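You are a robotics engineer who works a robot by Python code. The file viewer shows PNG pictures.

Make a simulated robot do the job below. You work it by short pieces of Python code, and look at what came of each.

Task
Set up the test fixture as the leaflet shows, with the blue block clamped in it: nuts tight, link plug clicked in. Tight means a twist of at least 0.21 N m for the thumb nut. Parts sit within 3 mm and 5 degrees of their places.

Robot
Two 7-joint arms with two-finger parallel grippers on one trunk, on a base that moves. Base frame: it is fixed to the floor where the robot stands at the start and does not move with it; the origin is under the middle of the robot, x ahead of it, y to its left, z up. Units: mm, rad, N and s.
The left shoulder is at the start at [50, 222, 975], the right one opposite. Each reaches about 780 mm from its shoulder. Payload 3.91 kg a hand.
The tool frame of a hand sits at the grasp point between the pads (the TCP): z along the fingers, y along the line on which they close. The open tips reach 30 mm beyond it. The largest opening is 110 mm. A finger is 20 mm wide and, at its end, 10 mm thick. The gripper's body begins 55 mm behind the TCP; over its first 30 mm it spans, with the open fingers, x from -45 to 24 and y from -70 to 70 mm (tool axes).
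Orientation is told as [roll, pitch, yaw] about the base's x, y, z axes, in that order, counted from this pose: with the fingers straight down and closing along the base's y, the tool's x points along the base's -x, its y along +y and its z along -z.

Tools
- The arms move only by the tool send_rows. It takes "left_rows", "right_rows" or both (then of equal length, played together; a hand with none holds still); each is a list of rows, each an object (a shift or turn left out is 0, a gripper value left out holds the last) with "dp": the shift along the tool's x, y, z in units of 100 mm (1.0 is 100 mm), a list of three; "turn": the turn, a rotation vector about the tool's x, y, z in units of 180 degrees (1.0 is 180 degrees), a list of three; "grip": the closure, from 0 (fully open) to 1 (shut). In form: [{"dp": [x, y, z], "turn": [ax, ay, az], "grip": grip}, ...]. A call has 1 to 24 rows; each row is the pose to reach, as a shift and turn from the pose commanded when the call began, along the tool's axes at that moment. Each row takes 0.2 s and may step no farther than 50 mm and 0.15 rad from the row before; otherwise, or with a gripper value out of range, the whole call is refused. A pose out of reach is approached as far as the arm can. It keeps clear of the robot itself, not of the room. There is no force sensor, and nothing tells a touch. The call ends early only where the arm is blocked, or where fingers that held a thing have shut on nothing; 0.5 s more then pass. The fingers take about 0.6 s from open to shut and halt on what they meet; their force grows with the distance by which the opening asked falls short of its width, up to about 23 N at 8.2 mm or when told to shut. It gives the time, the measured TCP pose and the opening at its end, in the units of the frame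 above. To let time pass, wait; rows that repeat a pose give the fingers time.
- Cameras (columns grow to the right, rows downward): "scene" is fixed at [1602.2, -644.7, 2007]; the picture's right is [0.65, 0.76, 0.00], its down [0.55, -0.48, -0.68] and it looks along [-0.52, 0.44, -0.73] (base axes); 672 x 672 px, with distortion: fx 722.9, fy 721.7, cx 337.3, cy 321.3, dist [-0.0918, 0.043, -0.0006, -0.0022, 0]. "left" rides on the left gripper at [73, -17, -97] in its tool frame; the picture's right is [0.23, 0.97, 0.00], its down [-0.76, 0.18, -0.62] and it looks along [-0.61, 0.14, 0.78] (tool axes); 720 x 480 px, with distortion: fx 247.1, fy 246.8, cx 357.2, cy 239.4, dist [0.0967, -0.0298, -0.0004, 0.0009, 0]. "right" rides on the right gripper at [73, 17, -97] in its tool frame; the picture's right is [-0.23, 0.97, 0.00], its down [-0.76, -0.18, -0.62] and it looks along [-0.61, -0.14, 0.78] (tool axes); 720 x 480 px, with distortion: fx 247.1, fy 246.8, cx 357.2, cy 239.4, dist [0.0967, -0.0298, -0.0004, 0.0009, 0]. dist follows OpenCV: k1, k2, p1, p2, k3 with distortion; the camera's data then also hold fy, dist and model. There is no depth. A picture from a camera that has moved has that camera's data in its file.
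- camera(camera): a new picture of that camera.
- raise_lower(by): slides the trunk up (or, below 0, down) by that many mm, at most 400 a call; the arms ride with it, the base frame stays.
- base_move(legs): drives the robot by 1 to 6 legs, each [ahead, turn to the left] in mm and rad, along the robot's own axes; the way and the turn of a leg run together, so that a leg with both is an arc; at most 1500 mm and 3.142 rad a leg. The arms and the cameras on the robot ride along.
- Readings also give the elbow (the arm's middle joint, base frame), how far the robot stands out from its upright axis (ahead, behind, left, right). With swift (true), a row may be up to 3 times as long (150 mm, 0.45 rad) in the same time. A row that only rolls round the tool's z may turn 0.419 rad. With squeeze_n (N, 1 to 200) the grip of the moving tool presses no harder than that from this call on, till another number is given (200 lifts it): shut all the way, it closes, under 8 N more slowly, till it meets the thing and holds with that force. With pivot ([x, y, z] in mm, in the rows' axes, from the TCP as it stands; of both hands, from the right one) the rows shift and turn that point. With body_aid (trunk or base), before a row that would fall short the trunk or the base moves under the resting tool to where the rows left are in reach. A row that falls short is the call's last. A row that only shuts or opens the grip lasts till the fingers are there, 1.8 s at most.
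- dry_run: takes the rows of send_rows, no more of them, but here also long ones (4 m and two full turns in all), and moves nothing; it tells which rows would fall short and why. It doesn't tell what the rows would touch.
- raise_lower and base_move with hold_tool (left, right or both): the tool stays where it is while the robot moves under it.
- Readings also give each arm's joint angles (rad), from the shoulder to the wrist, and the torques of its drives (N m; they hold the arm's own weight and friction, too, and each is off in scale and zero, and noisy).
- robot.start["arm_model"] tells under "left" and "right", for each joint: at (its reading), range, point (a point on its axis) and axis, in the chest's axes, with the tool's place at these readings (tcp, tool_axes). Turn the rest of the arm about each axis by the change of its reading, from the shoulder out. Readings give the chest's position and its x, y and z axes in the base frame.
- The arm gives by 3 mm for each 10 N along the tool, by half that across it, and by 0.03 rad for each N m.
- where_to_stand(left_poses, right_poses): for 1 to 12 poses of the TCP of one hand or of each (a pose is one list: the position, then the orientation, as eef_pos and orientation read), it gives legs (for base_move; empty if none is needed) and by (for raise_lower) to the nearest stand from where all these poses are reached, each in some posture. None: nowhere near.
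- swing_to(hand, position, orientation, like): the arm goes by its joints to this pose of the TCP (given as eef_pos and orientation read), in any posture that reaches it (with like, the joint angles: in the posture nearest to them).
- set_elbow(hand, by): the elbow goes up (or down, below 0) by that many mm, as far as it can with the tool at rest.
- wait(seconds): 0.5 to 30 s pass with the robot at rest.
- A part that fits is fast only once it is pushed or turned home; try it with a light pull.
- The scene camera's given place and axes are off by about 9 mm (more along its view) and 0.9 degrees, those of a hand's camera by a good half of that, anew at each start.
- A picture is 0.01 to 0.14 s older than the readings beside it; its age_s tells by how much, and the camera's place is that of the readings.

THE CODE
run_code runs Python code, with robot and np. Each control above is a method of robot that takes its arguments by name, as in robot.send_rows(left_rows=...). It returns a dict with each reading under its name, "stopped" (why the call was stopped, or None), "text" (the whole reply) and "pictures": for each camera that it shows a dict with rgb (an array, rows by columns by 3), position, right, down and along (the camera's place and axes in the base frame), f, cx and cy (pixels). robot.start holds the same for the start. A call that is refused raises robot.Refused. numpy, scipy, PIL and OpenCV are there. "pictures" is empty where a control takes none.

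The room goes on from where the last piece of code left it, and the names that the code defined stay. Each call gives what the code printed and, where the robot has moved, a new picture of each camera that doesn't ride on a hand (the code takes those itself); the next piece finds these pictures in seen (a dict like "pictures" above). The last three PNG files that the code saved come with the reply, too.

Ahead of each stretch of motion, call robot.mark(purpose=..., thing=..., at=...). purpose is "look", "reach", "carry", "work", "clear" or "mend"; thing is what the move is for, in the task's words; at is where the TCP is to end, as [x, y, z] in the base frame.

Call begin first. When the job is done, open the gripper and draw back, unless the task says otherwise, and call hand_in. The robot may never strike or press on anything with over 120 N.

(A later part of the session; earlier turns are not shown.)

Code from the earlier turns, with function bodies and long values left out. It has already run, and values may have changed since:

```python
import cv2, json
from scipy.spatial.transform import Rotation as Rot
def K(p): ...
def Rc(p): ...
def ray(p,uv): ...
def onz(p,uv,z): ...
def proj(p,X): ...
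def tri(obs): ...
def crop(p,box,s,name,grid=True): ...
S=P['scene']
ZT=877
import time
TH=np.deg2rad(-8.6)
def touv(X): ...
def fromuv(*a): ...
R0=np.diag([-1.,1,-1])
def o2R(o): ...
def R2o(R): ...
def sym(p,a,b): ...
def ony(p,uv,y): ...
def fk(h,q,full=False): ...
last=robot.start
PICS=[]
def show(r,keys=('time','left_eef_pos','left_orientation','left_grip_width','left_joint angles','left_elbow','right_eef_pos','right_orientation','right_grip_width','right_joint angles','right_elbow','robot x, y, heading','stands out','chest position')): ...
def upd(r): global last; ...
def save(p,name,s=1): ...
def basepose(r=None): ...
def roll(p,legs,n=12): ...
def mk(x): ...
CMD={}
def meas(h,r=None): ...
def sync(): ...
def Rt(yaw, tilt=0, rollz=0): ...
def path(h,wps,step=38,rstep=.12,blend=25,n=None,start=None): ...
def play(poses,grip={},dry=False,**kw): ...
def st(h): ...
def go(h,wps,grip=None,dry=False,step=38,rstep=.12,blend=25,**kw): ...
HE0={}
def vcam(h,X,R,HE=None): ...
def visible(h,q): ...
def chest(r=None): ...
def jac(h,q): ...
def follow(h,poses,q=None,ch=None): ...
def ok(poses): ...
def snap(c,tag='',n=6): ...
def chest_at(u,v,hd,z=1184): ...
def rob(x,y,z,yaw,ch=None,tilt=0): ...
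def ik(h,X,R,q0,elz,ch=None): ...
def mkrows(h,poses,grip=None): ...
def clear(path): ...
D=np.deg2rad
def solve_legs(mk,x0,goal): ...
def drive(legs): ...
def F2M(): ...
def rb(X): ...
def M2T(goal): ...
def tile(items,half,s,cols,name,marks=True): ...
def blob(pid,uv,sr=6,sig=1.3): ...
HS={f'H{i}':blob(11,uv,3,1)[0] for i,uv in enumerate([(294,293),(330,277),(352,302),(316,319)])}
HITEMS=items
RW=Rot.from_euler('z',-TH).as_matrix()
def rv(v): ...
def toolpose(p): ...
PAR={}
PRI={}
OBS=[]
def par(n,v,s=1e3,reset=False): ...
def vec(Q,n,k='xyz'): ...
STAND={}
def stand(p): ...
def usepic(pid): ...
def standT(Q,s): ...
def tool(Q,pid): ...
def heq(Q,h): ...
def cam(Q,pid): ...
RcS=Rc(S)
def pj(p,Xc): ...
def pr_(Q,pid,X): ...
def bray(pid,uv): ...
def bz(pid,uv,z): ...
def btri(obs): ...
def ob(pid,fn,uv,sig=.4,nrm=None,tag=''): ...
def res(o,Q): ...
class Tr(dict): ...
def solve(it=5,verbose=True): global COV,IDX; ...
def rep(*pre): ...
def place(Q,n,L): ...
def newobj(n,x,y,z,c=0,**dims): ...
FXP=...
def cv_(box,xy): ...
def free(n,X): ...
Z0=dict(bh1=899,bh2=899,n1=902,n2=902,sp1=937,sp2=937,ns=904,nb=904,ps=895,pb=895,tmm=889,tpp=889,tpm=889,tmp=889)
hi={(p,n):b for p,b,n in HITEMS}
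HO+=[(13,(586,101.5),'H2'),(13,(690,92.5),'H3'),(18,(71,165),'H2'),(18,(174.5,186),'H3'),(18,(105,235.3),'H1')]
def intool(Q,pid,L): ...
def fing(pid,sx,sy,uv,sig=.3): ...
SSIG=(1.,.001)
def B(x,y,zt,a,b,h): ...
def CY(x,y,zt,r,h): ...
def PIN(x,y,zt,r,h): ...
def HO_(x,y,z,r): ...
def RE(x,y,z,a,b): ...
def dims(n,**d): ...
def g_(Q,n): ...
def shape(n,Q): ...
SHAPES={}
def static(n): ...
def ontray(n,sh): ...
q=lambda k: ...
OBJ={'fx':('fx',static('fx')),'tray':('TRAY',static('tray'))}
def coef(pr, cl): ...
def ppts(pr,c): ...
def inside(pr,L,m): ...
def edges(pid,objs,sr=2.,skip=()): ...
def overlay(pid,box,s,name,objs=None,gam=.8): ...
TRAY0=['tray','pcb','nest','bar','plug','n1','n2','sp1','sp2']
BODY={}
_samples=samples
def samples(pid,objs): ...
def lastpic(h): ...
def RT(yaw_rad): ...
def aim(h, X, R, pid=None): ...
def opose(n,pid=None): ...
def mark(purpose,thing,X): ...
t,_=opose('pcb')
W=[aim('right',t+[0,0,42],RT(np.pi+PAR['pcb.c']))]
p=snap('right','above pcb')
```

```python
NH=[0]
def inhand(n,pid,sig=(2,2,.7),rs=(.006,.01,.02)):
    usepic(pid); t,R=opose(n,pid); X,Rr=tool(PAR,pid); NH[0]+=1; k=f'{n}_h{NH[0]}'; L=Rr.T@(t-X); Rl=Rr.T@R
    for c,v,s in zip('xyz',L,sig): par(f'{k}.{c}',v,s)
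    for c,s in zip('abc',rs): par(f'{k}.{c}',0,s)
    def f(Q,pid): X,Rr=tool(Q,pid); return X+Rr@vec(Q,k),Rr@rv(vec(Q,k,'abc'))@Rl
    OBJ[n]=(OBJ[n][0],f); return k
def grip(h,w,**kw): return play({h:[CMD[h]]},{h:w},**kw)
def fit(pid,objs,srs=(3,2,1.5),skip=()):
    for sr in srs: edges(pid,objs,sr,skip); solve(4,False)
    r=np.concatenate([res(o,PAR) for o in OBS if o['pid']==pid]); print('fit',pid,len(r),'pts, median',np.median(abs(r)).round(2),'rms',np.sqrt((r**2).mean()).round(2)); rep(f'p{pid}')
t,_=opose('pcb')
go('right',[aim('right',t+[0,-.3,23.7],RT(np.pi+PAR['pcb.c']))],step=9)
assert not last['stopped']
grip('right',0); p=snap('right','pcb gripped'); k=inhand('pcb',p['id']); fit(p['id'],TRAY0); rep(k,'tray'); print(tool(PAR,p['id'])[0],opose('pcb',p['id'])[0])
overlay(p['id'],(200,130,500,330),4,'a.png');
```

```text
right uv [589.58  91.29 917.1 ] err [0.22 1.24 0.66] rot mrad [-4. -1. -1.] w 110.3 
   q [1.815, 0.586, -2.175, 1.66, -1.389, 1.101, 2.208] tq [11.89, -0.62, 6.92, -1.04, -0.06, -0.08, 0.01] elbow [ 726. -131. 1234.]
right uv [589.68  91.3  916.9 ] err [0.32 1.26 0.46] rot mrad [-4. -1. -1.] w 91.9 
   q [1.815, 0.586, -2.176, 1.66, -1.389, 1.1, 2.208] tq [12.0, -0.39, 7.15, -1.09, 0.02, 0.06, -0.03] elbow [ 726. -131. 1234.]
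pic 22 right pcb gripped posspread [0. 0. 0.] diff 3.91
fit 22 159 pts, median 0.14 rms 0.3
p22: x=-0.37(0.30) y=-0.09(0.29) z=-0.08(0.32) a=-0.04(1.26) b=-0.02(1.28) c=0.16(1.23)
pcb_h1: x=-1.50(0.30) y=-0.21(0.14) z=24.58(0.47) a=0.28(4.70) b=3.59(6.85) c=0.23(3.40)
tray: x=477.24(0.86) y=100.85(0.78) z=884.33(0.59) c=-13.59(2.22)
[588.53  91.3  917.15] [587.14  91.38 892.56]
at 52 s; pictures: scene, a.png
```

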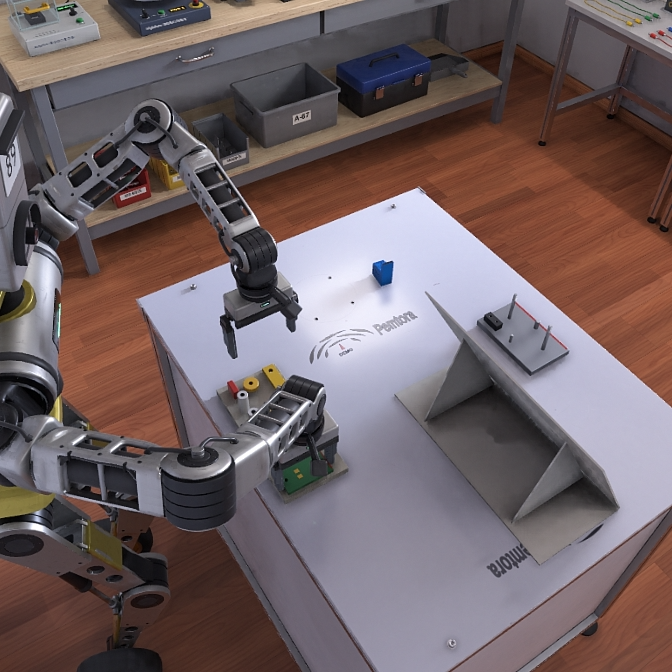

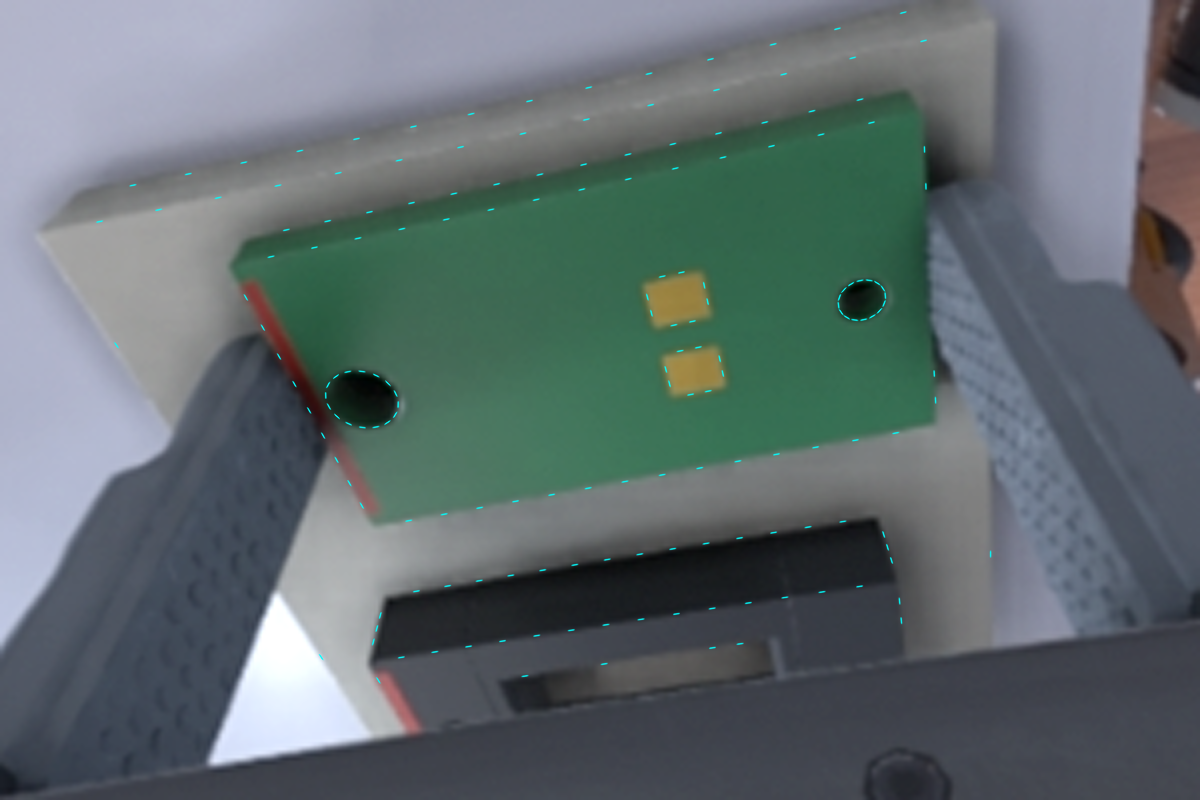

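```python
LOG=[]
_play=play
def play(poses,grip={},dry=False,**kw):
    b=last; c0=dict(CMD); r=_play(poses,grip,dry,**kw)
    if not dry: LOG.append(dict(before={k:v for k,v in b.items() if k!='pictures'},after={k:v for k,v in r.items() if k!='pictures'},c0=c0,c1=dict(CMD),poses=poses,npic=len(PICS)))
    return r
def W_(u,v,z,yaw): return fromuv(u,v,z),Rt(yaw)
def up(h,dz): return CMD[h][0]+[0,0,dz],CMD[h][1]
def hold(h,n): return [CMD[h]]*n
tn,_=opose('nest')
pr=path('right',[up('right',40),W_(690,20,1040,250)],step=25,blend=20)
pl=hold('left',6)+path('left',[aim('left',tn+[-5,0,85],RT(np.pi+PAR['nest.c'])),aim('left',tn+[0,0,42],RT(np.pi+PAR['nest.c']))],step=25,blend=30)
assert ok({'left':pl,'right':pr})
mark('reach','black nest',tn+[0,0,19])
play({'left':pl,'right':pr}); p=snap('left','above nest'); p2=snap('right','pcb lifted')
TRAY1=[n for n in TRAY0 if n!='pcb']
fit(p['id'],TRAY1,(4,2,1.5)); fit(p2['id'],['pcb']); rep('left','nest','NEST','tray',k); print(tool(PAR,p['id'])[0],opose('nest')[0])
overlay(p['id'],(220,120,520,320),4,'a.png');overlay(p2['id'],(200,130,500,330),4,'b.png');
print('handle',btri([(5,(388,97)),(10,(668,64))]),btri([(5,(388,97)),(12,(497,52))]), 'edge',bz(12,(490,20),870.5),bz(12,(505,200),870.5),bz(14,(700,32),870.5),bz(13,(200,100),870.5),bz(19,(415,50),870.5),bz(18,(400,290),870.5))
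```

```text
left uv [515.43  99.39 940.6 ] err [ 1.87 -0.83 -1.04] rot mrad [ 1. -3.  4.] w 110.1 
   q [1.785, -0.215, -2.098, 1.133, -1.105, 1.168, -0.056] tq [13.62, 1.45, 4.51, -1.85, -0.11, -0.08, -0.01] elbow [ 248.   71. 1236.]
right uv [ 688.85   20.03 1041.6 ] err [-1.15  0.03  1.6 ] rot mrad [ 1. -0. -1.] w 91.9 
   q [2.087, 1.023, -2.07, 1.829, -1.332, 1.459, 0.745] tq [9.34, -2.95, 7.99, -1.44, 0.04, -0.08, 0.04] elbow [ 781. -254. 1257.]
pic 23 left above nest posspread [0. 0. 0.] diff 1.01
pic 24 right pcb lifted posspread [0. 0. 0.] diff 2.77
fit 23 261 pts, median 0.21 rms 0.39
p23: x=0.30(0.25) y=-0.17(0.24) z=-0.25(0.28) a=-0.15(1.20) b=-0.06(1.19) c=0.12(1.10)
fit 24 100 pts, median 0.25 rms 0.43
p24: x=0.00(0.45) y=-0.00(0.45) z=-0.00(0.45) a=-0.00(1.30) b=-0.00(1.30) c=-0.00(1.30)
left: x=-6.12(0.28) y=-0.84(0.20) z=9.13(0.40) a=-4.93(1.03) b=-2.82(1.20) c=-6.21(0.92)
nest: x=512.68(0.83) y=100.92(0.78) z=900.00(30.00) c=-11.36(1.94)
NEST: h=15.54(0.19) hv=37.17(0.10) oy=-0.32(0.10) br=5.27(0.05) mr=3.11(0.05) wa=14.74(0.09) wb=24.26(0.08) wy=0.64(0.08) A=24.88(0.11) B=46.00(0.13)
tray: x=477.10(0.85) y=100.90(0.77) z=884.18(0.53) c=-13.83(1.97)
pcb_h1: x=-1.55(0.27) y=-0.19(0.13) z=24.62(0.45) a=1.09(4.23) b=10.32(5.91) c=0.45(2.97)
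[514.41  99.89 939.76] [512.68 100.92 899.72]
handle (array([489.76, 815.98, 868.75]), [20.58, 20.58]) (array([541.39, 815.27, 822.28]), [50.83, 50.83]) edge [551.3  784.34 870.5 ] [750.23 788.21 870.5 ] [220.56 779.71 870.5 ] [288.15 779.13 870.5 ] [649.5   10.41 870.5 ] [156.25   0.59 870.5 ]
at 55 s; pictures: scene, a.png, b.png
```

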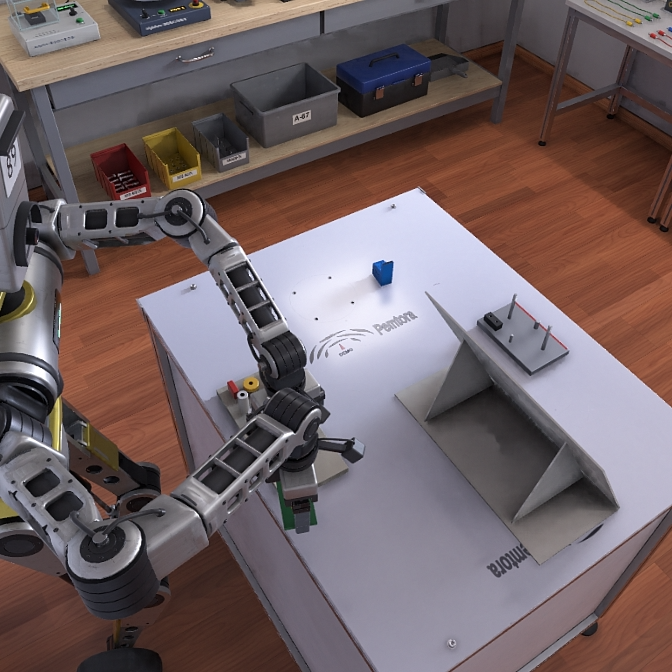

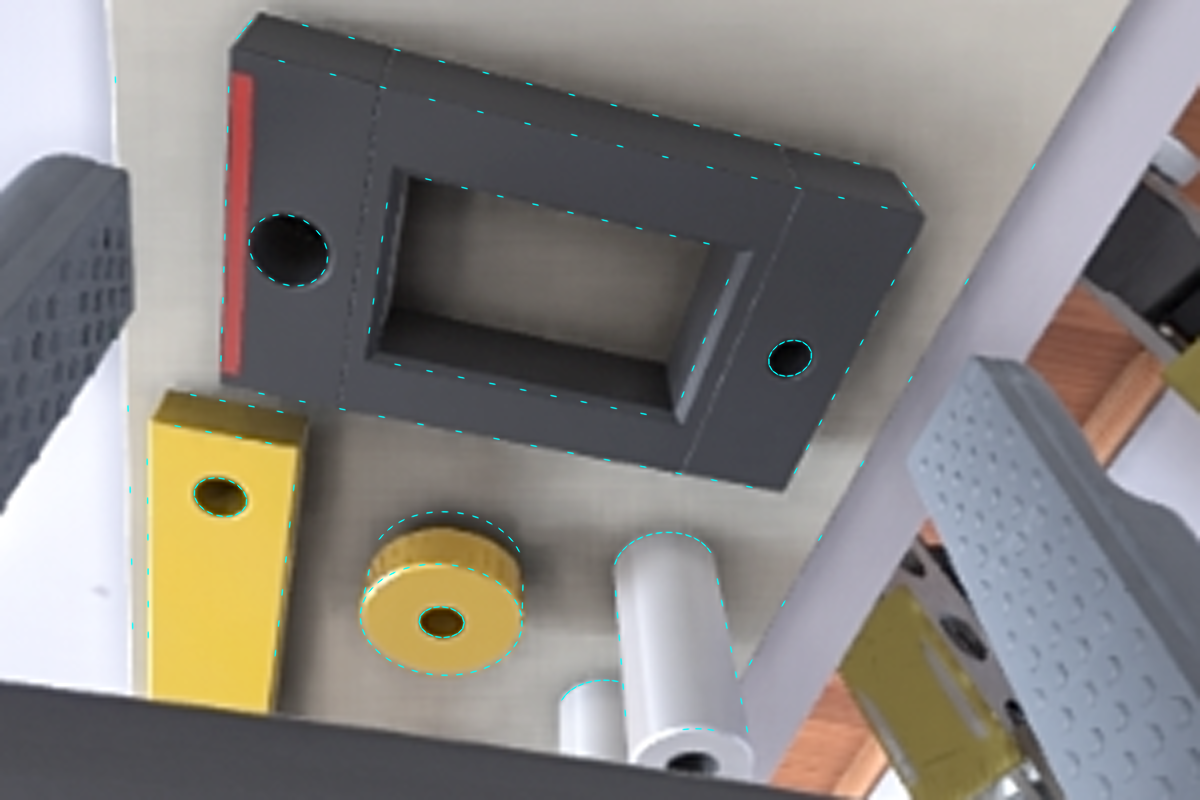

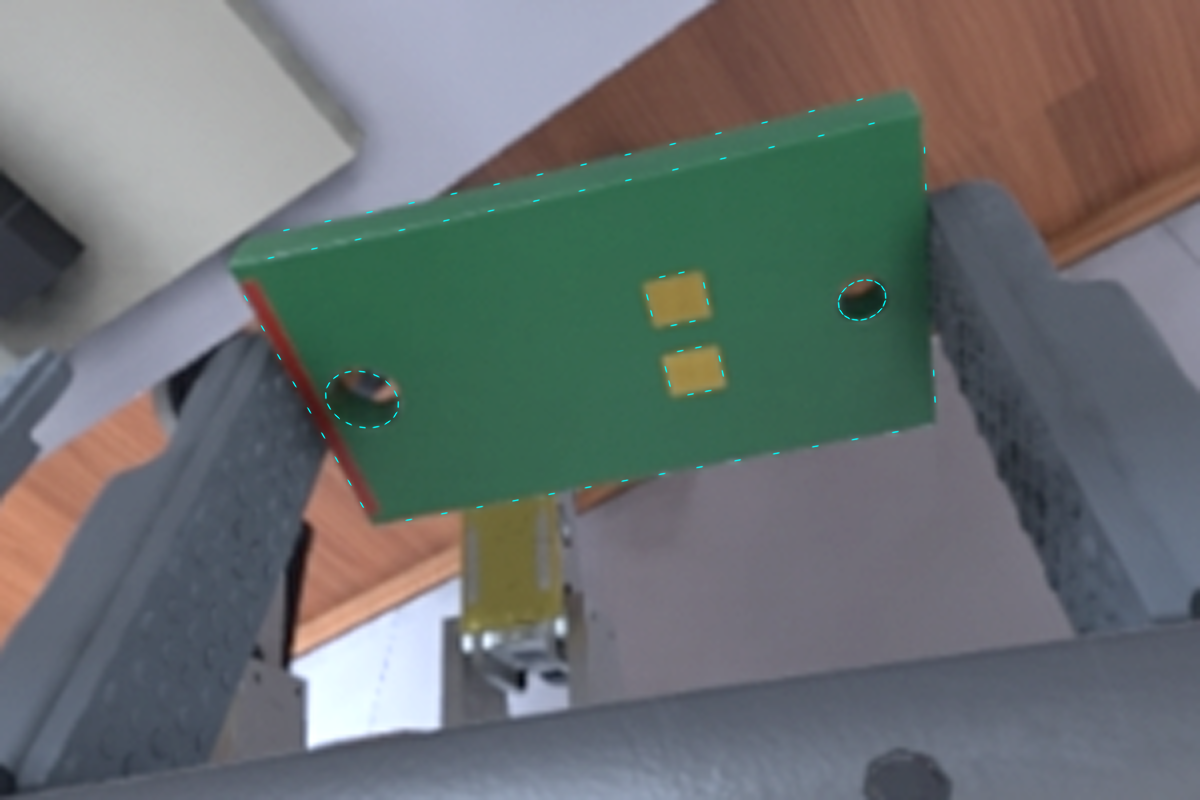

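```python
tn,_=opose('nest')
go('left',[aim('left',tn+[.8,-.6,18.3],RT(np.pi+PAR['nest.c']))],step=9)
assert not last['stopped']
grip('left',0); p=snap('left','nest gripped'); kn=inhand('nest',p['id']); fit(p['id'],['nest','tray','bar']); rep(kn,'tray'); print(tool(PAR,p['id'])[0],opose('nest',p['id'])[0])
overlay(p['id'],(220,120,520,320),4,'a.png');
```

```text
left uv [512.28 100.84 919.7 ] err [-0.34  0.18 -0.19] rot mrad [ 1. -2.  4.] w 110.1 
   q [1.723, -0.208, -2.093, 1.122, -1.168, 1.154, -0.045] tq [13.45, 1.4, 4.39, -1.64, -0.05, -0.06, 0.01] elbow [ 247.   76. 1221.]
left uv [512.3  100.74 919.7 ] err [-0.33  0.08 -0.19] rot mrad [ 1. -2.  4.] w 91.8 
   q [1.724, -0.208, -2.093, 1.122, -1.168, 1.154, -0.045] tq [13.15, 1.01, 4.71, -2.16, 0.02, 0.05, -0.08] elbow [ 247.   76. 1221.]
pic 25 left nest gripped posspread [0. 0. 0.] diff 7.09
fit 25 148 pts, median 0.17 rms 0.31
p25: x=0.49(0.32) y=-0.14(0.23) z=-0.43(0.28) a=-0.37(1.26) b=-0.33(1.25) c=-0.28(1.17)
nest_h2: x=0.40(0.24) y=-0.08(0.12) z=19.51(0.39) a=1.31(4.38) b=-2.23(5.37) c=0.29(2.93)
tray: x=477.01(0.85) y=100.93(0.77) z=884.14(0.46) c=-13.60(1.84)
[511.88 101.09 919.19] [512.29 101.18 899.68]
at 57 s; pictures: scene, a.png
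```

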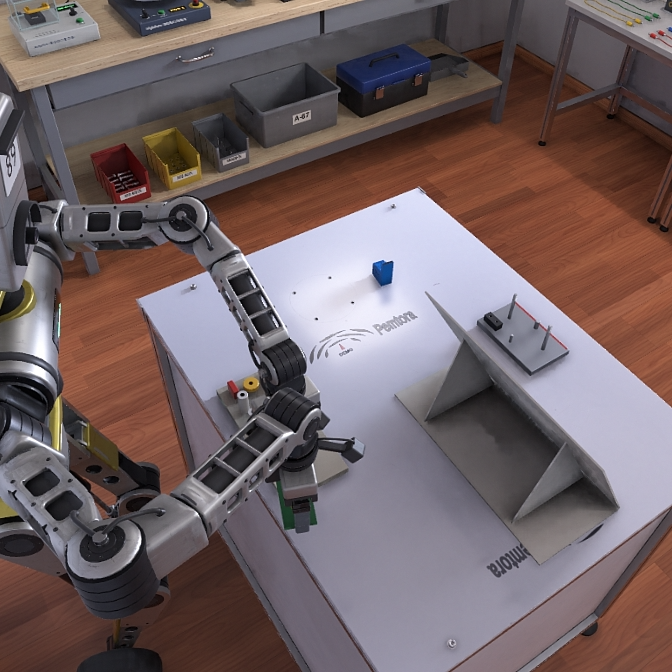

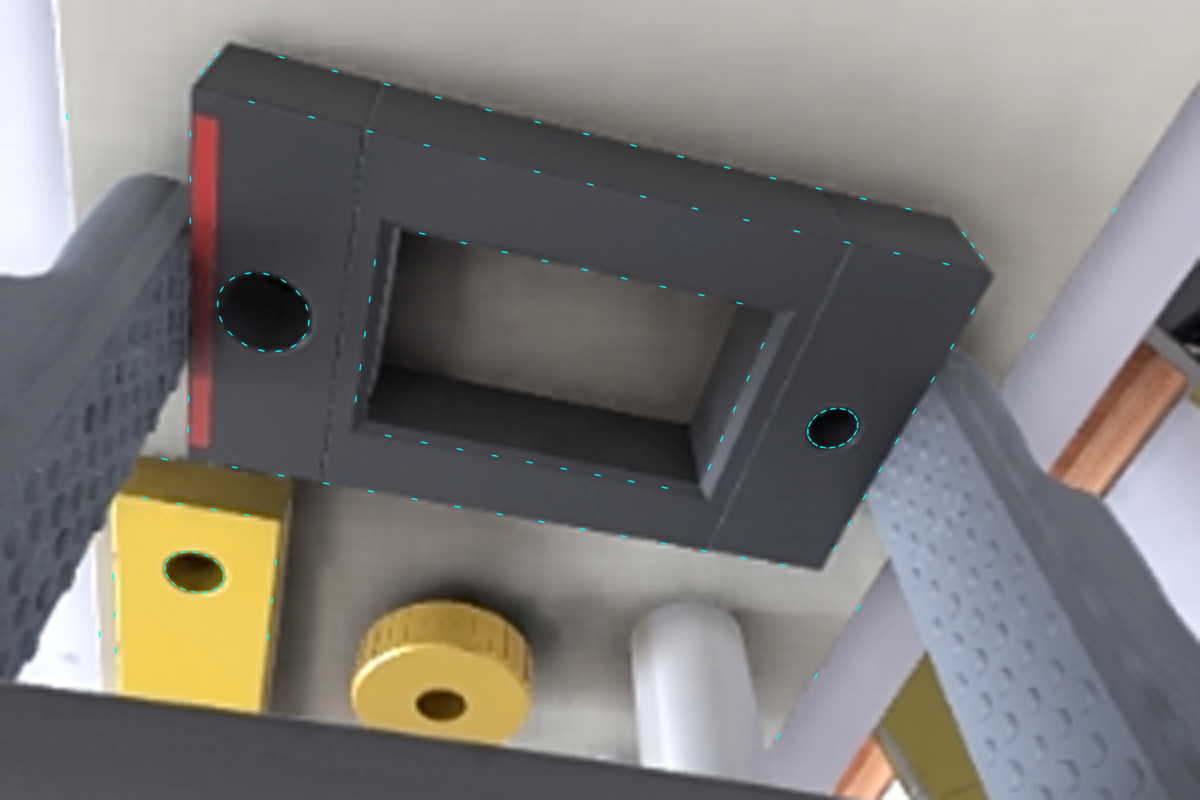

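```python
def T2M():
    legs,c=solve_legs(lambda x,p:[[0,np.pi-p[2]],[x[0],0],[300*D(88),-D(88)],[x[1],0]],[270,500],np.array([-325,560]))
    assert min(c)>35; drive(legs)
def M2F(goal):
    g=D(goal[2])
    legs,c=solve_legs(lambda x,p:[[x[0],0],[450*p[2],-p[2]],[x[1],0],[-90*g,g]],[100,250],np.array(goal))
    assert min(c)>25; drive(legs)
pl=path('left',[up('left',55),rob(430,30,1030,180),rob(430,40,1045,250)],step=25,rstep=.125,blend=20)
pr=hold('right',8)+path('right',[rob(455,-185,1045,250)],step=25,rstep=.11)
print(len(pl),len(pr),follow('left',pl)[0],follow('right',pr)[0])
if len(pl)>24: pl=path('left',[up('left',55),rob(430,30,1030,180),rob(430,40,1045,250)],step=25,rstep=.125,blend=20,n=24)
print(max(Rot.from_matrix(a[1].T@b[1]).magnitude() for a,b in zip(pl,pl[1:])))
assert ok({'left':pl,'right':pr})
mark('carry','green board and black nest',[542,649,920])
play({'left':pl,'right':pr}); assert not last['stopped']; show(last,['stands out'])
T2M(); M2F([400,1100,-70]); a=snap('left','F1');b=snap('right','F1'); save(np.hstack([a['rgb'],b['rgb']]),'a.png'); st('left');st('right')
```

```text
24 20 [ 2.33  0.09 -2.39  1.66 -0.7   0.99  2.18] [ 1.96  0.72 -1.93  1.73 -1.3   1.43 -0.28]
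0.13727157796942652
left uv [ 376.67  128.17 1046.2 ] err [0.85 0.33 1.2 ] rot mrad [ 3. -3. -2.] w 91.8 
   q [2.231, 0.19, -2.241, 1.663, -0.888, 1.098, 2.295] tq [12.03, 0.83, 4.18, -3.24, -0.08, -0.03, -0.07] elbow [ 122.   67. 1355.]
right uv [ 595.74   79.98 1045.3 ] err [-0.97  1.78  0.3 ] rot mrad [ 4.  3. -2.] w 91.9 
   q [1.951, 0.724, -1.913, 1.728, -1.3, 1.443, -0.279] tq [11.72, -0.91, 8.55, -1.68, 0.0, -0.05, -0.01] elbow [ 745. -167. 1267.]
stands out [521.0, 293.0, 328.0, 475.0]
legs [[0.0, 1.9], [279.24, 0.0], [460.77, -1.54], [562.47, 0.0]] clear (44, 39) end [-325.    560.      1.61]
base [-320.63  577.95] 91.4 t 75.7
legs [[120.34, 0.0], [717.82, -1.6], [189.12, 0.0], [109.96, -1.22]] clear (46, 980) end [ 400.   1100.     -1.22]
base [ 392.25 1102.45] -69.5 t 85.2
pic 26 left F1 posspread [0. 0. 0.] diff 2.91
pic 27 right F1 posspread [0. 0. 0.] diff 7.3
left uv [ 581.15  714.13 1047.1 ] err [0. 0. 0.] rot mrad [0. 0. 0.] w 91.8 
   q [2.231, 0.194, -2.241, 1.662, -0.888, 1.096, 2.293] tq [12.44, 1.04, 4.48, -3.47, 0.0, 0.09, -0.04] elbow [ 741.  923. 1353.]
right uv [ 378.05  611.2  1045.4 ] err [0. 0. 0.] rot mrad [0. 0. 0.] w 91.9 
   q [1.95, 0.723, -1.908, 1.726, -1.302, 1.449, -0.279] tq [10.95, -1.09, 8.37, -1.6, -0.05, -0.11, 0.01] elbow [ 108.  708. 1263.]
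at 85 s; pictures: scene, a.png
```

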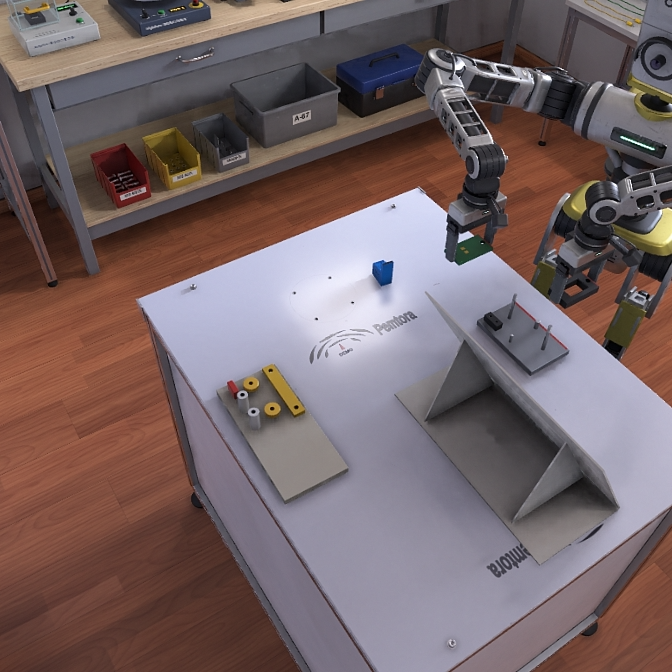

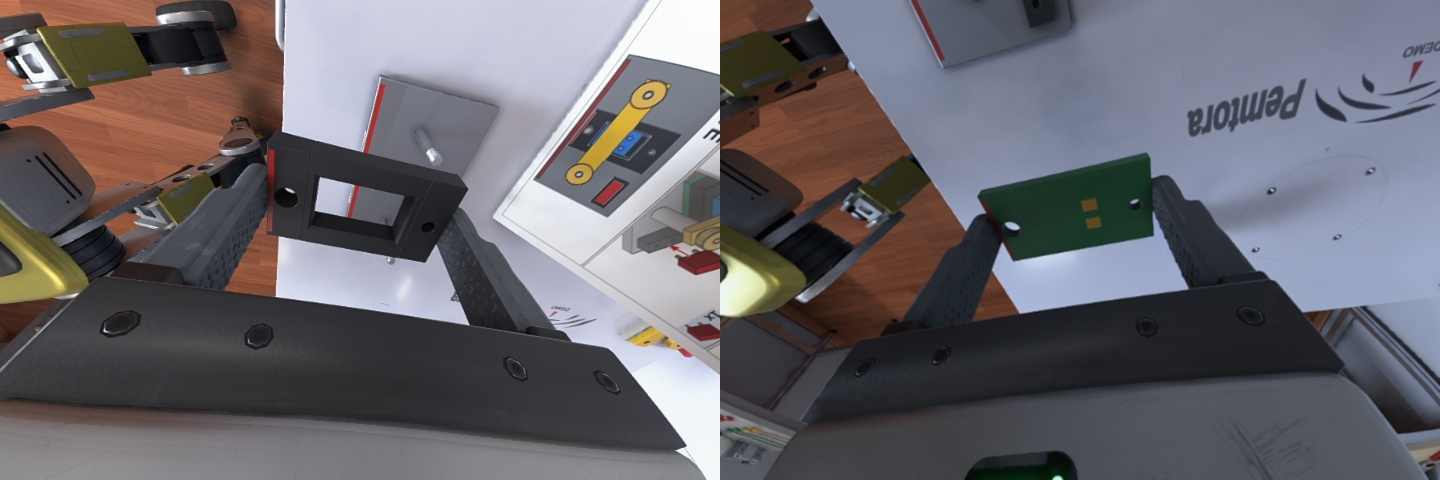

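```python
for kk in(k,kn): par(kk+'.a',0,.002);par(kk+'.b',0,.002)
fit(26,['fx','nest']); fit(27,['fx','pcb']); rep('fx',PICS[26]['stand'],k,kn)
def tfor(h,n,t,R,pid=None):
    pid=pid or lastpic(h); usepic(pid); X,Rr=tool(PAR,pid); to,Ro=opose(n,pid); M=R@Ro.T
    return np.array(t)+M@(X-to),M@Rr
def fxp(x,y,z): return place(PAR,'fx',[x,y,z])[0]
def fxR(a=0): return rv([0,0,PAR['fx.c']+a])
def infx(n,pid):
    t,R=opose(n,pid); L=fxR().T@(t-vec(PAR,'fx')); e=Rot.from_matrix(fxR().T@R).as_euler('xyz')*1000; print(n,'in fixture axes',L,'mrad',e.round()); return L
def paim(h,n,L,a=0): return aim(h,*tfor(h,n,fxp(*L),fxR(a)))
yc=(PAR['fx.bv']+PAR['fx.mv'])/2
pl=path('left',[W_(745,740,1045,180)],step=30)
pr=hold('right',2)+path('right',[paim('right','pcb',(0,yc,115)),paim('right','pcb',(0,yc,22+8+6))],step=22,blend=25)
assert ok({'left':pl,'right':pr})
mark('carry','green board',fxp(0,0,32.6))
play({'left':pl,'right':pr}); p=snap('right','pcb over pins'); fit(p['id'],['fx','pcb']); infx('pcb',p['id']); rep(k,'fx')
overlay(p['id'],(190,70,500,330),4,'a.png');
```

```text
fit 26 165 pts, median 0.18 rms 0.38
p26: x=0.01(0.43) y=-0.09(0.43) z=-0.11(0.44) a=0.01(1.28) b=0.01(1.28) c=-0.00(1.24)
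fit 27 137 pts, median 0.29 rms 0.5
p27: x=0.08(0.37) y=0.21(0.36) z=0.02(0.40) a=0.27(1.23) b=-0.11(1.25) c=0.12(1.19)
fx: x=541.63(0.66) y=649.14(0.65) z=886.07(0.52) c=12.73(1.21) L=84.54(0.14) W=54.06(0.11) T=13.20(0.37) su=51.95(0.12) sv=8.16(0.12) sh=71.03(0.29) bv=37.07(0.19) mv=-36.72(0.18) bh=21.46(0.46) mh=21.41(0.42) ku=-57.86(0.12) kd=9.40(0.06) kv=-34.57(0.12) kh=16.33(0.17) sr=3.90(0.06) br=4.79(0.20) mr=2.84(0.17) ka=19.90(0.13) kb=8.44(0.13) kr=2.15(0.04) ra=79.77(0.16) rb=2.23(0.04) rv=51.42(0.11)
s26: x=0.15(0.71) y=-0.23(0.66) c=-0.10(0.88)
pcb_h1: x=-1.63(0.26) y=-0.26(0.12) z=24.84(0.41) a=0.24(1.86) b=0.88(1.91) c=-0.51(1.80)
nest_h2: x=0.44(0.23) y=-0.09(0.10) z=19.44(0.38) a=0.53(1.85) b=0.01(1.84) c=0.63(1.69)
left uv [ 744.25  738.39 1043.4 ] err [-0.75 -1.61 -1.6 ] rot mrad [ 1.  1. -2.] w 91.8 
   q [2.135, 0.675, -2.192, 1.698, -1.157, 1.297, 2.04] tq [11.93, -2.04, 5.53, -1.85, -0.05, -0.01, -0.03] elbow [ 855.  997. 1305.]
right uv [542.13 650.48 946.7 ] err [0.21 0.85 0.04] rot mrad [-0.  2.  2.] w 91.9 
   q [1.716, 0.195, -1.939, 1.405, -1.374, 1.262, -0.075] tq [12.82, 0.86, 8.15, -1.57, -0.03, -0.08, -0.02] elbow [ 270.  690. 1219.]
pic 28 right pcb over pins posspread [0. 0. 0.] diff 10.45
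fit 28 230 pts, median 0.19 rms 0.4
p28: x=-0.44(0.29) y=0.20(0.29) z=0.17(0.27) a=-0.49(1.17) b=0.52(1.13) c=-0.11(1.04)
pcb in fixture axes [-1.62  1.73 36.16] mrad [-3.  2.  0.]
pcb_h1: x=-1.62(0.25) y=-0.26(0.11) z=24.83(0.40) a=0.27(1.84) b=1.04(1.90) c=-0.57(1.70)
fx: x=541.73(0.65) y=649.10(0.64) z=886.04(0.48) c=12.67(1.14) L=84.46(0.13) W=54.08(0.10) T=13.39(0.37) su=51.92(0.11) sv=8.21(0.11) sh=70.97(0.29) bv=37.15(0.18) mv=-36.65(0.18) bh=21.40(0.46) mh=21.32(0.42) ku=-57.79(0.11) kd=9.44(0.05) kv=-34.55(0.11) kh=16.10(0.14) sr=3.85(0.05) br=4.78(0.20) mr=2.85(0.17) ka=19.88(0.13) kb=8.61(0.12) kr=2.14(0.04) ra=79.86(0.14) rb=2.22(0.03) rv=51.53(0.10)
at 88 s; pictures: scene, a.png
```

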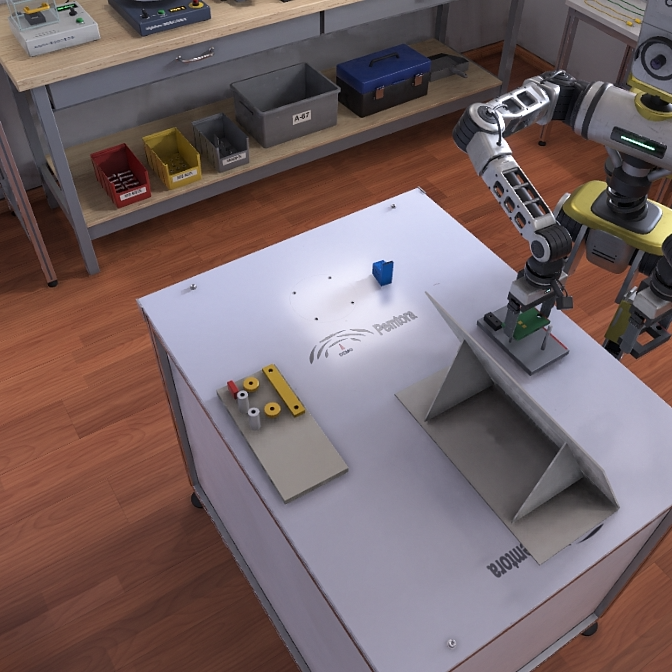

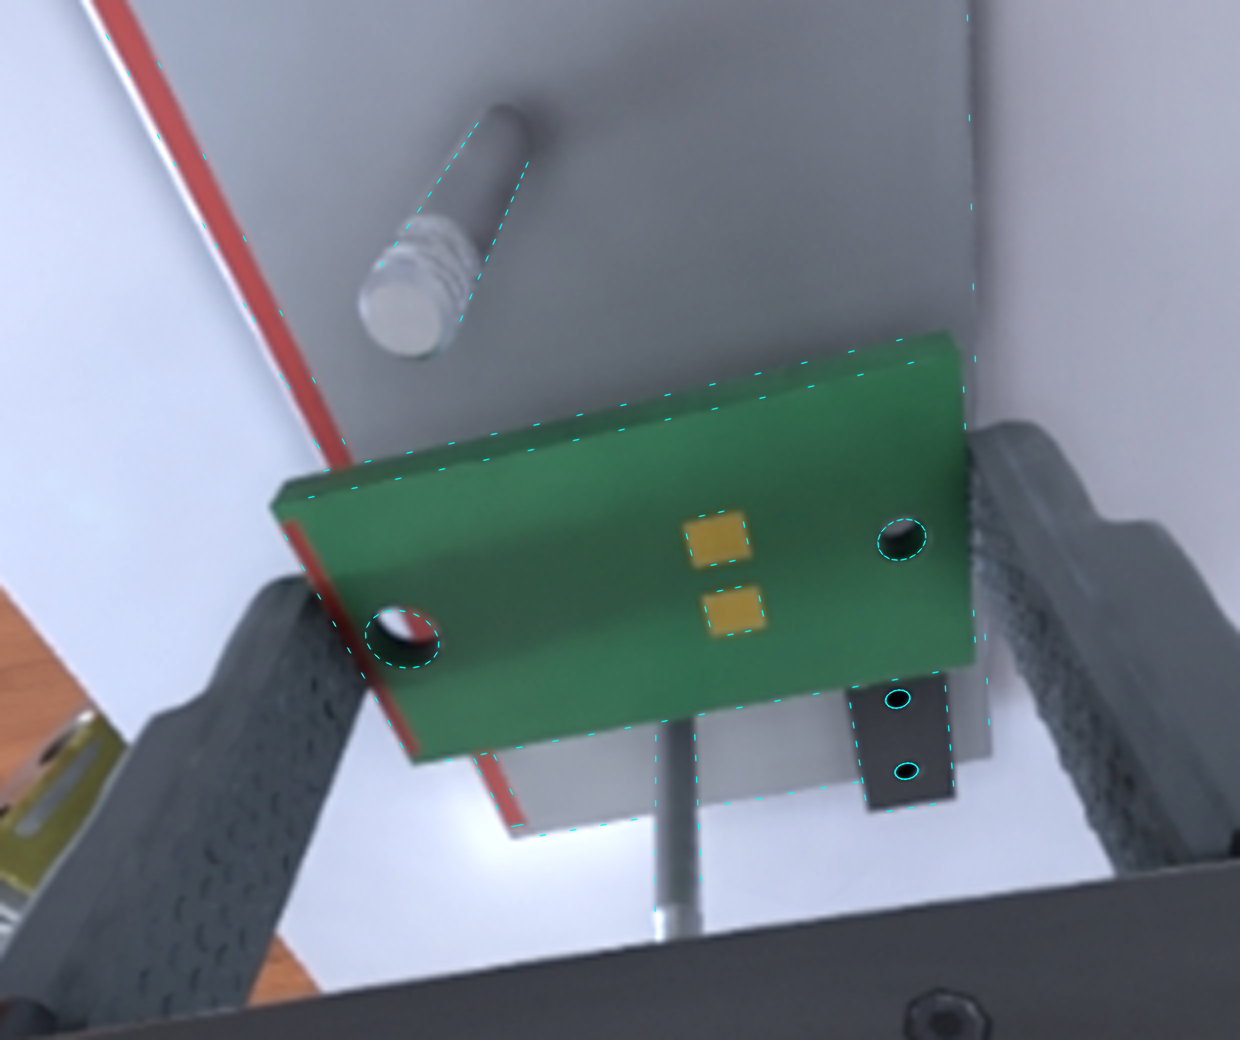

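```python
mark('carry','green board',fxp(0,0,32.6))
go('right',[paim('right','pcb',(-.2,yc+.2,31.5))],step=4); p=snap('right','pcb near pins'); fit(p['id'],['fx','pcb']); infx('pcb',p['id']);
```

```text
right uv [544.81 648.76 941.6 ] err [ 1.52  0.53 -0.4 ] rot mrad [ 4. -4. -1.] w 91.9 
   q [1.7, 0.192, -1.939, 1.382, -1.374, 1.255, -0.089] tq [12.93, 0.3, 7.72, -1.08, -0.06, -0.08, -0.03] elbow [ 273.  691. 1214.]
pic 29 right pcb near pins posspread [0. 0. 0.] diff 2.69
fit 29 231 pts, median 0.2 rms 0.39
p29: x=-0.63(0.25) y=0.19(0.25) z=0.10(0.24) a=0.04(1.15) b=0.44(1.10) c=0.03(0.94)
pcb in fixture axes [ 0.4  -0.38 30.74] mrad [ 5. -5. -2.]
at 89 s; pictures: scene
```

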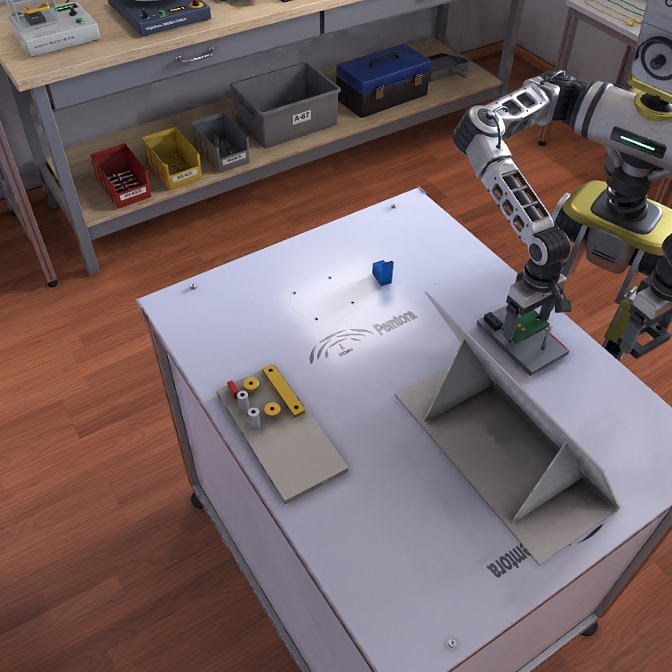

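```python
def rel(h,du,dv,dz,yaw=0): return CMD[h][0]+RW.T@fxR()@[du,dv,dz],rv([0,0,yaw])@CMD[h][1]
def force(h,r0,r1=None):
    r1=r1 or last; q=np.array(r1[h+'_joint angles']); J=jac(h,q)[2][:3]*.3; C,A=chest(r1)
    dt=np.array(r1[h+'_joint torques'])-np.array(r0[h+'_joint torques']); return RW@A@np.linalg.lstsq(J.T,dt,rcond=None)[0]
r0=last
go('right',[rel('right',-.25,.4,-1),rel('right',-.25,.4,-7)],step=2.5,blend=0); print(force('right',r0))
p=snap('right','pcb on pins'); k=inhand('pcb',p['id'],(1,1,2),(.02,.05,.01)); fit(p['id'],['fx','pcb']); infx('pcb',p['id']); rep(k)
overlay(p['id'],(220,150,480,300),5,'a.png');
```

```text
right uv [543.88 648.93 935.1 ] err [0.84 0.3  0.1 ] rot mrad [ 3. -1.  1.] w 91.9 
   q [1.688, 0.187, -1.944, 1.377, -1.379, 1.246, -0.091] tq [13.76, 0.09, 7.83, -1.56, -0.15, -0.1, -0.03] elbow [ 272.  688. 1214.]
[ 0.76 -0.87  0.88]
pic 30 right pcb on pins posspread [0. 0. 0.] diff 12.23
fit 30 238 pts, median 0.21 rms 0.37
p30: x=-0.36(0.22) y=0.13(0.22) z=-0.13(0.22) a=-0.02(1.11) b=-0.25(1.06) c=-0.03(0.86)
pcb in fixture axes [ 0.33  0.24 24.47] mrad [  3. -16.  -0.]
pcb_h3: x=-1.63(0.28) y=-0.26(0.12) z=24.61(0.44) a=-2.27(6.21) b=12.97(8.49) c=-0.38(4.17)
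at 90 s; pictures: scene, a.png
```

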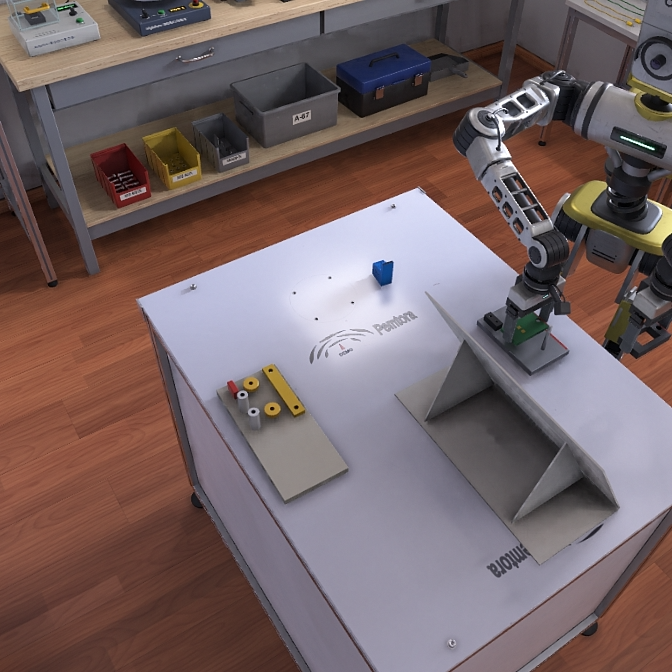

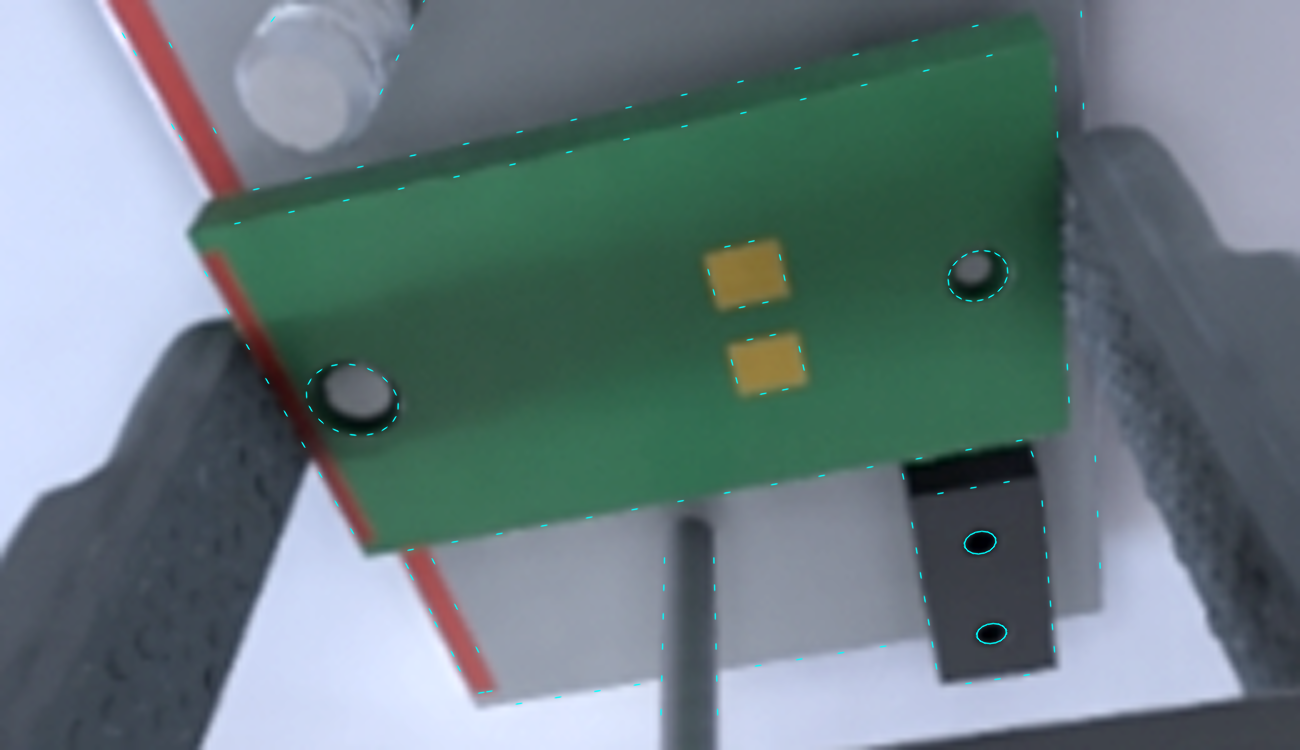

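```python
r0=last
go('right',[rel('right',-.2,0,-17.2)],step=6,blend=0); print(force('right',r0)); assert not last['stopped']
p=snap('right','pcb seated'); fit(p['id'],['fx','pcb']); L=infx('pcb',p['id'])
assert L[2]<9.5
mark('clear','green board',fxp(0,0,130)); grip('right',104)
crop(PICS[13],(440,105,540,190),10,'a.png'); crop(PICS[5],(50,120,140,205),10,'b.png'); crop(PICS[10],(300,220,365,295),11,'c.png')
```

```text
right uv [544.2  649.48 919.3 ] err [1.37 0.85 1.5 ] rot mrad [2. 0. 1.] w 91.9 
   q [1.658, 0.18, -1.958, 1.367, -1.403, 1.22, -0.087] tq [12.56, -0.09, 6.85, -1.04, -0.01, -0.68, 0.04] elbow [ 270.  689. 1203.]
[ 0.55  0.22 -3.25]
pic 31 right pcb seated posspread [0. 0. 0.] diff 0.91
fit 31 185 pts, median 0.2 rms 0.32
p31: x=-0.23(0.20) y=0.30(0.20) z=-0.15(0.21) a=0.08(1.09) b=-0.60(1.08) c=0.15(0.84)
pcb in fixture axes [0.41 0.3  8.09] mrad [ -1. -12.   2.]
right uv [546.07 648.45 918.2 ] err [ 3.24 -0.18  0.4 ] rot mrad [0. 1. 3.] w 103.5 
   q [1.658, 0.176, -1.962, 1.367, -1.407, 1.218, -0.086] tq [12.4, 0.0, 8.01, -1.3, 0.07, -0.05, 0.01] elbow [ 274.  687. 1203.]
at 92 s; pictures: scene, a.png, b.png, c.png
```

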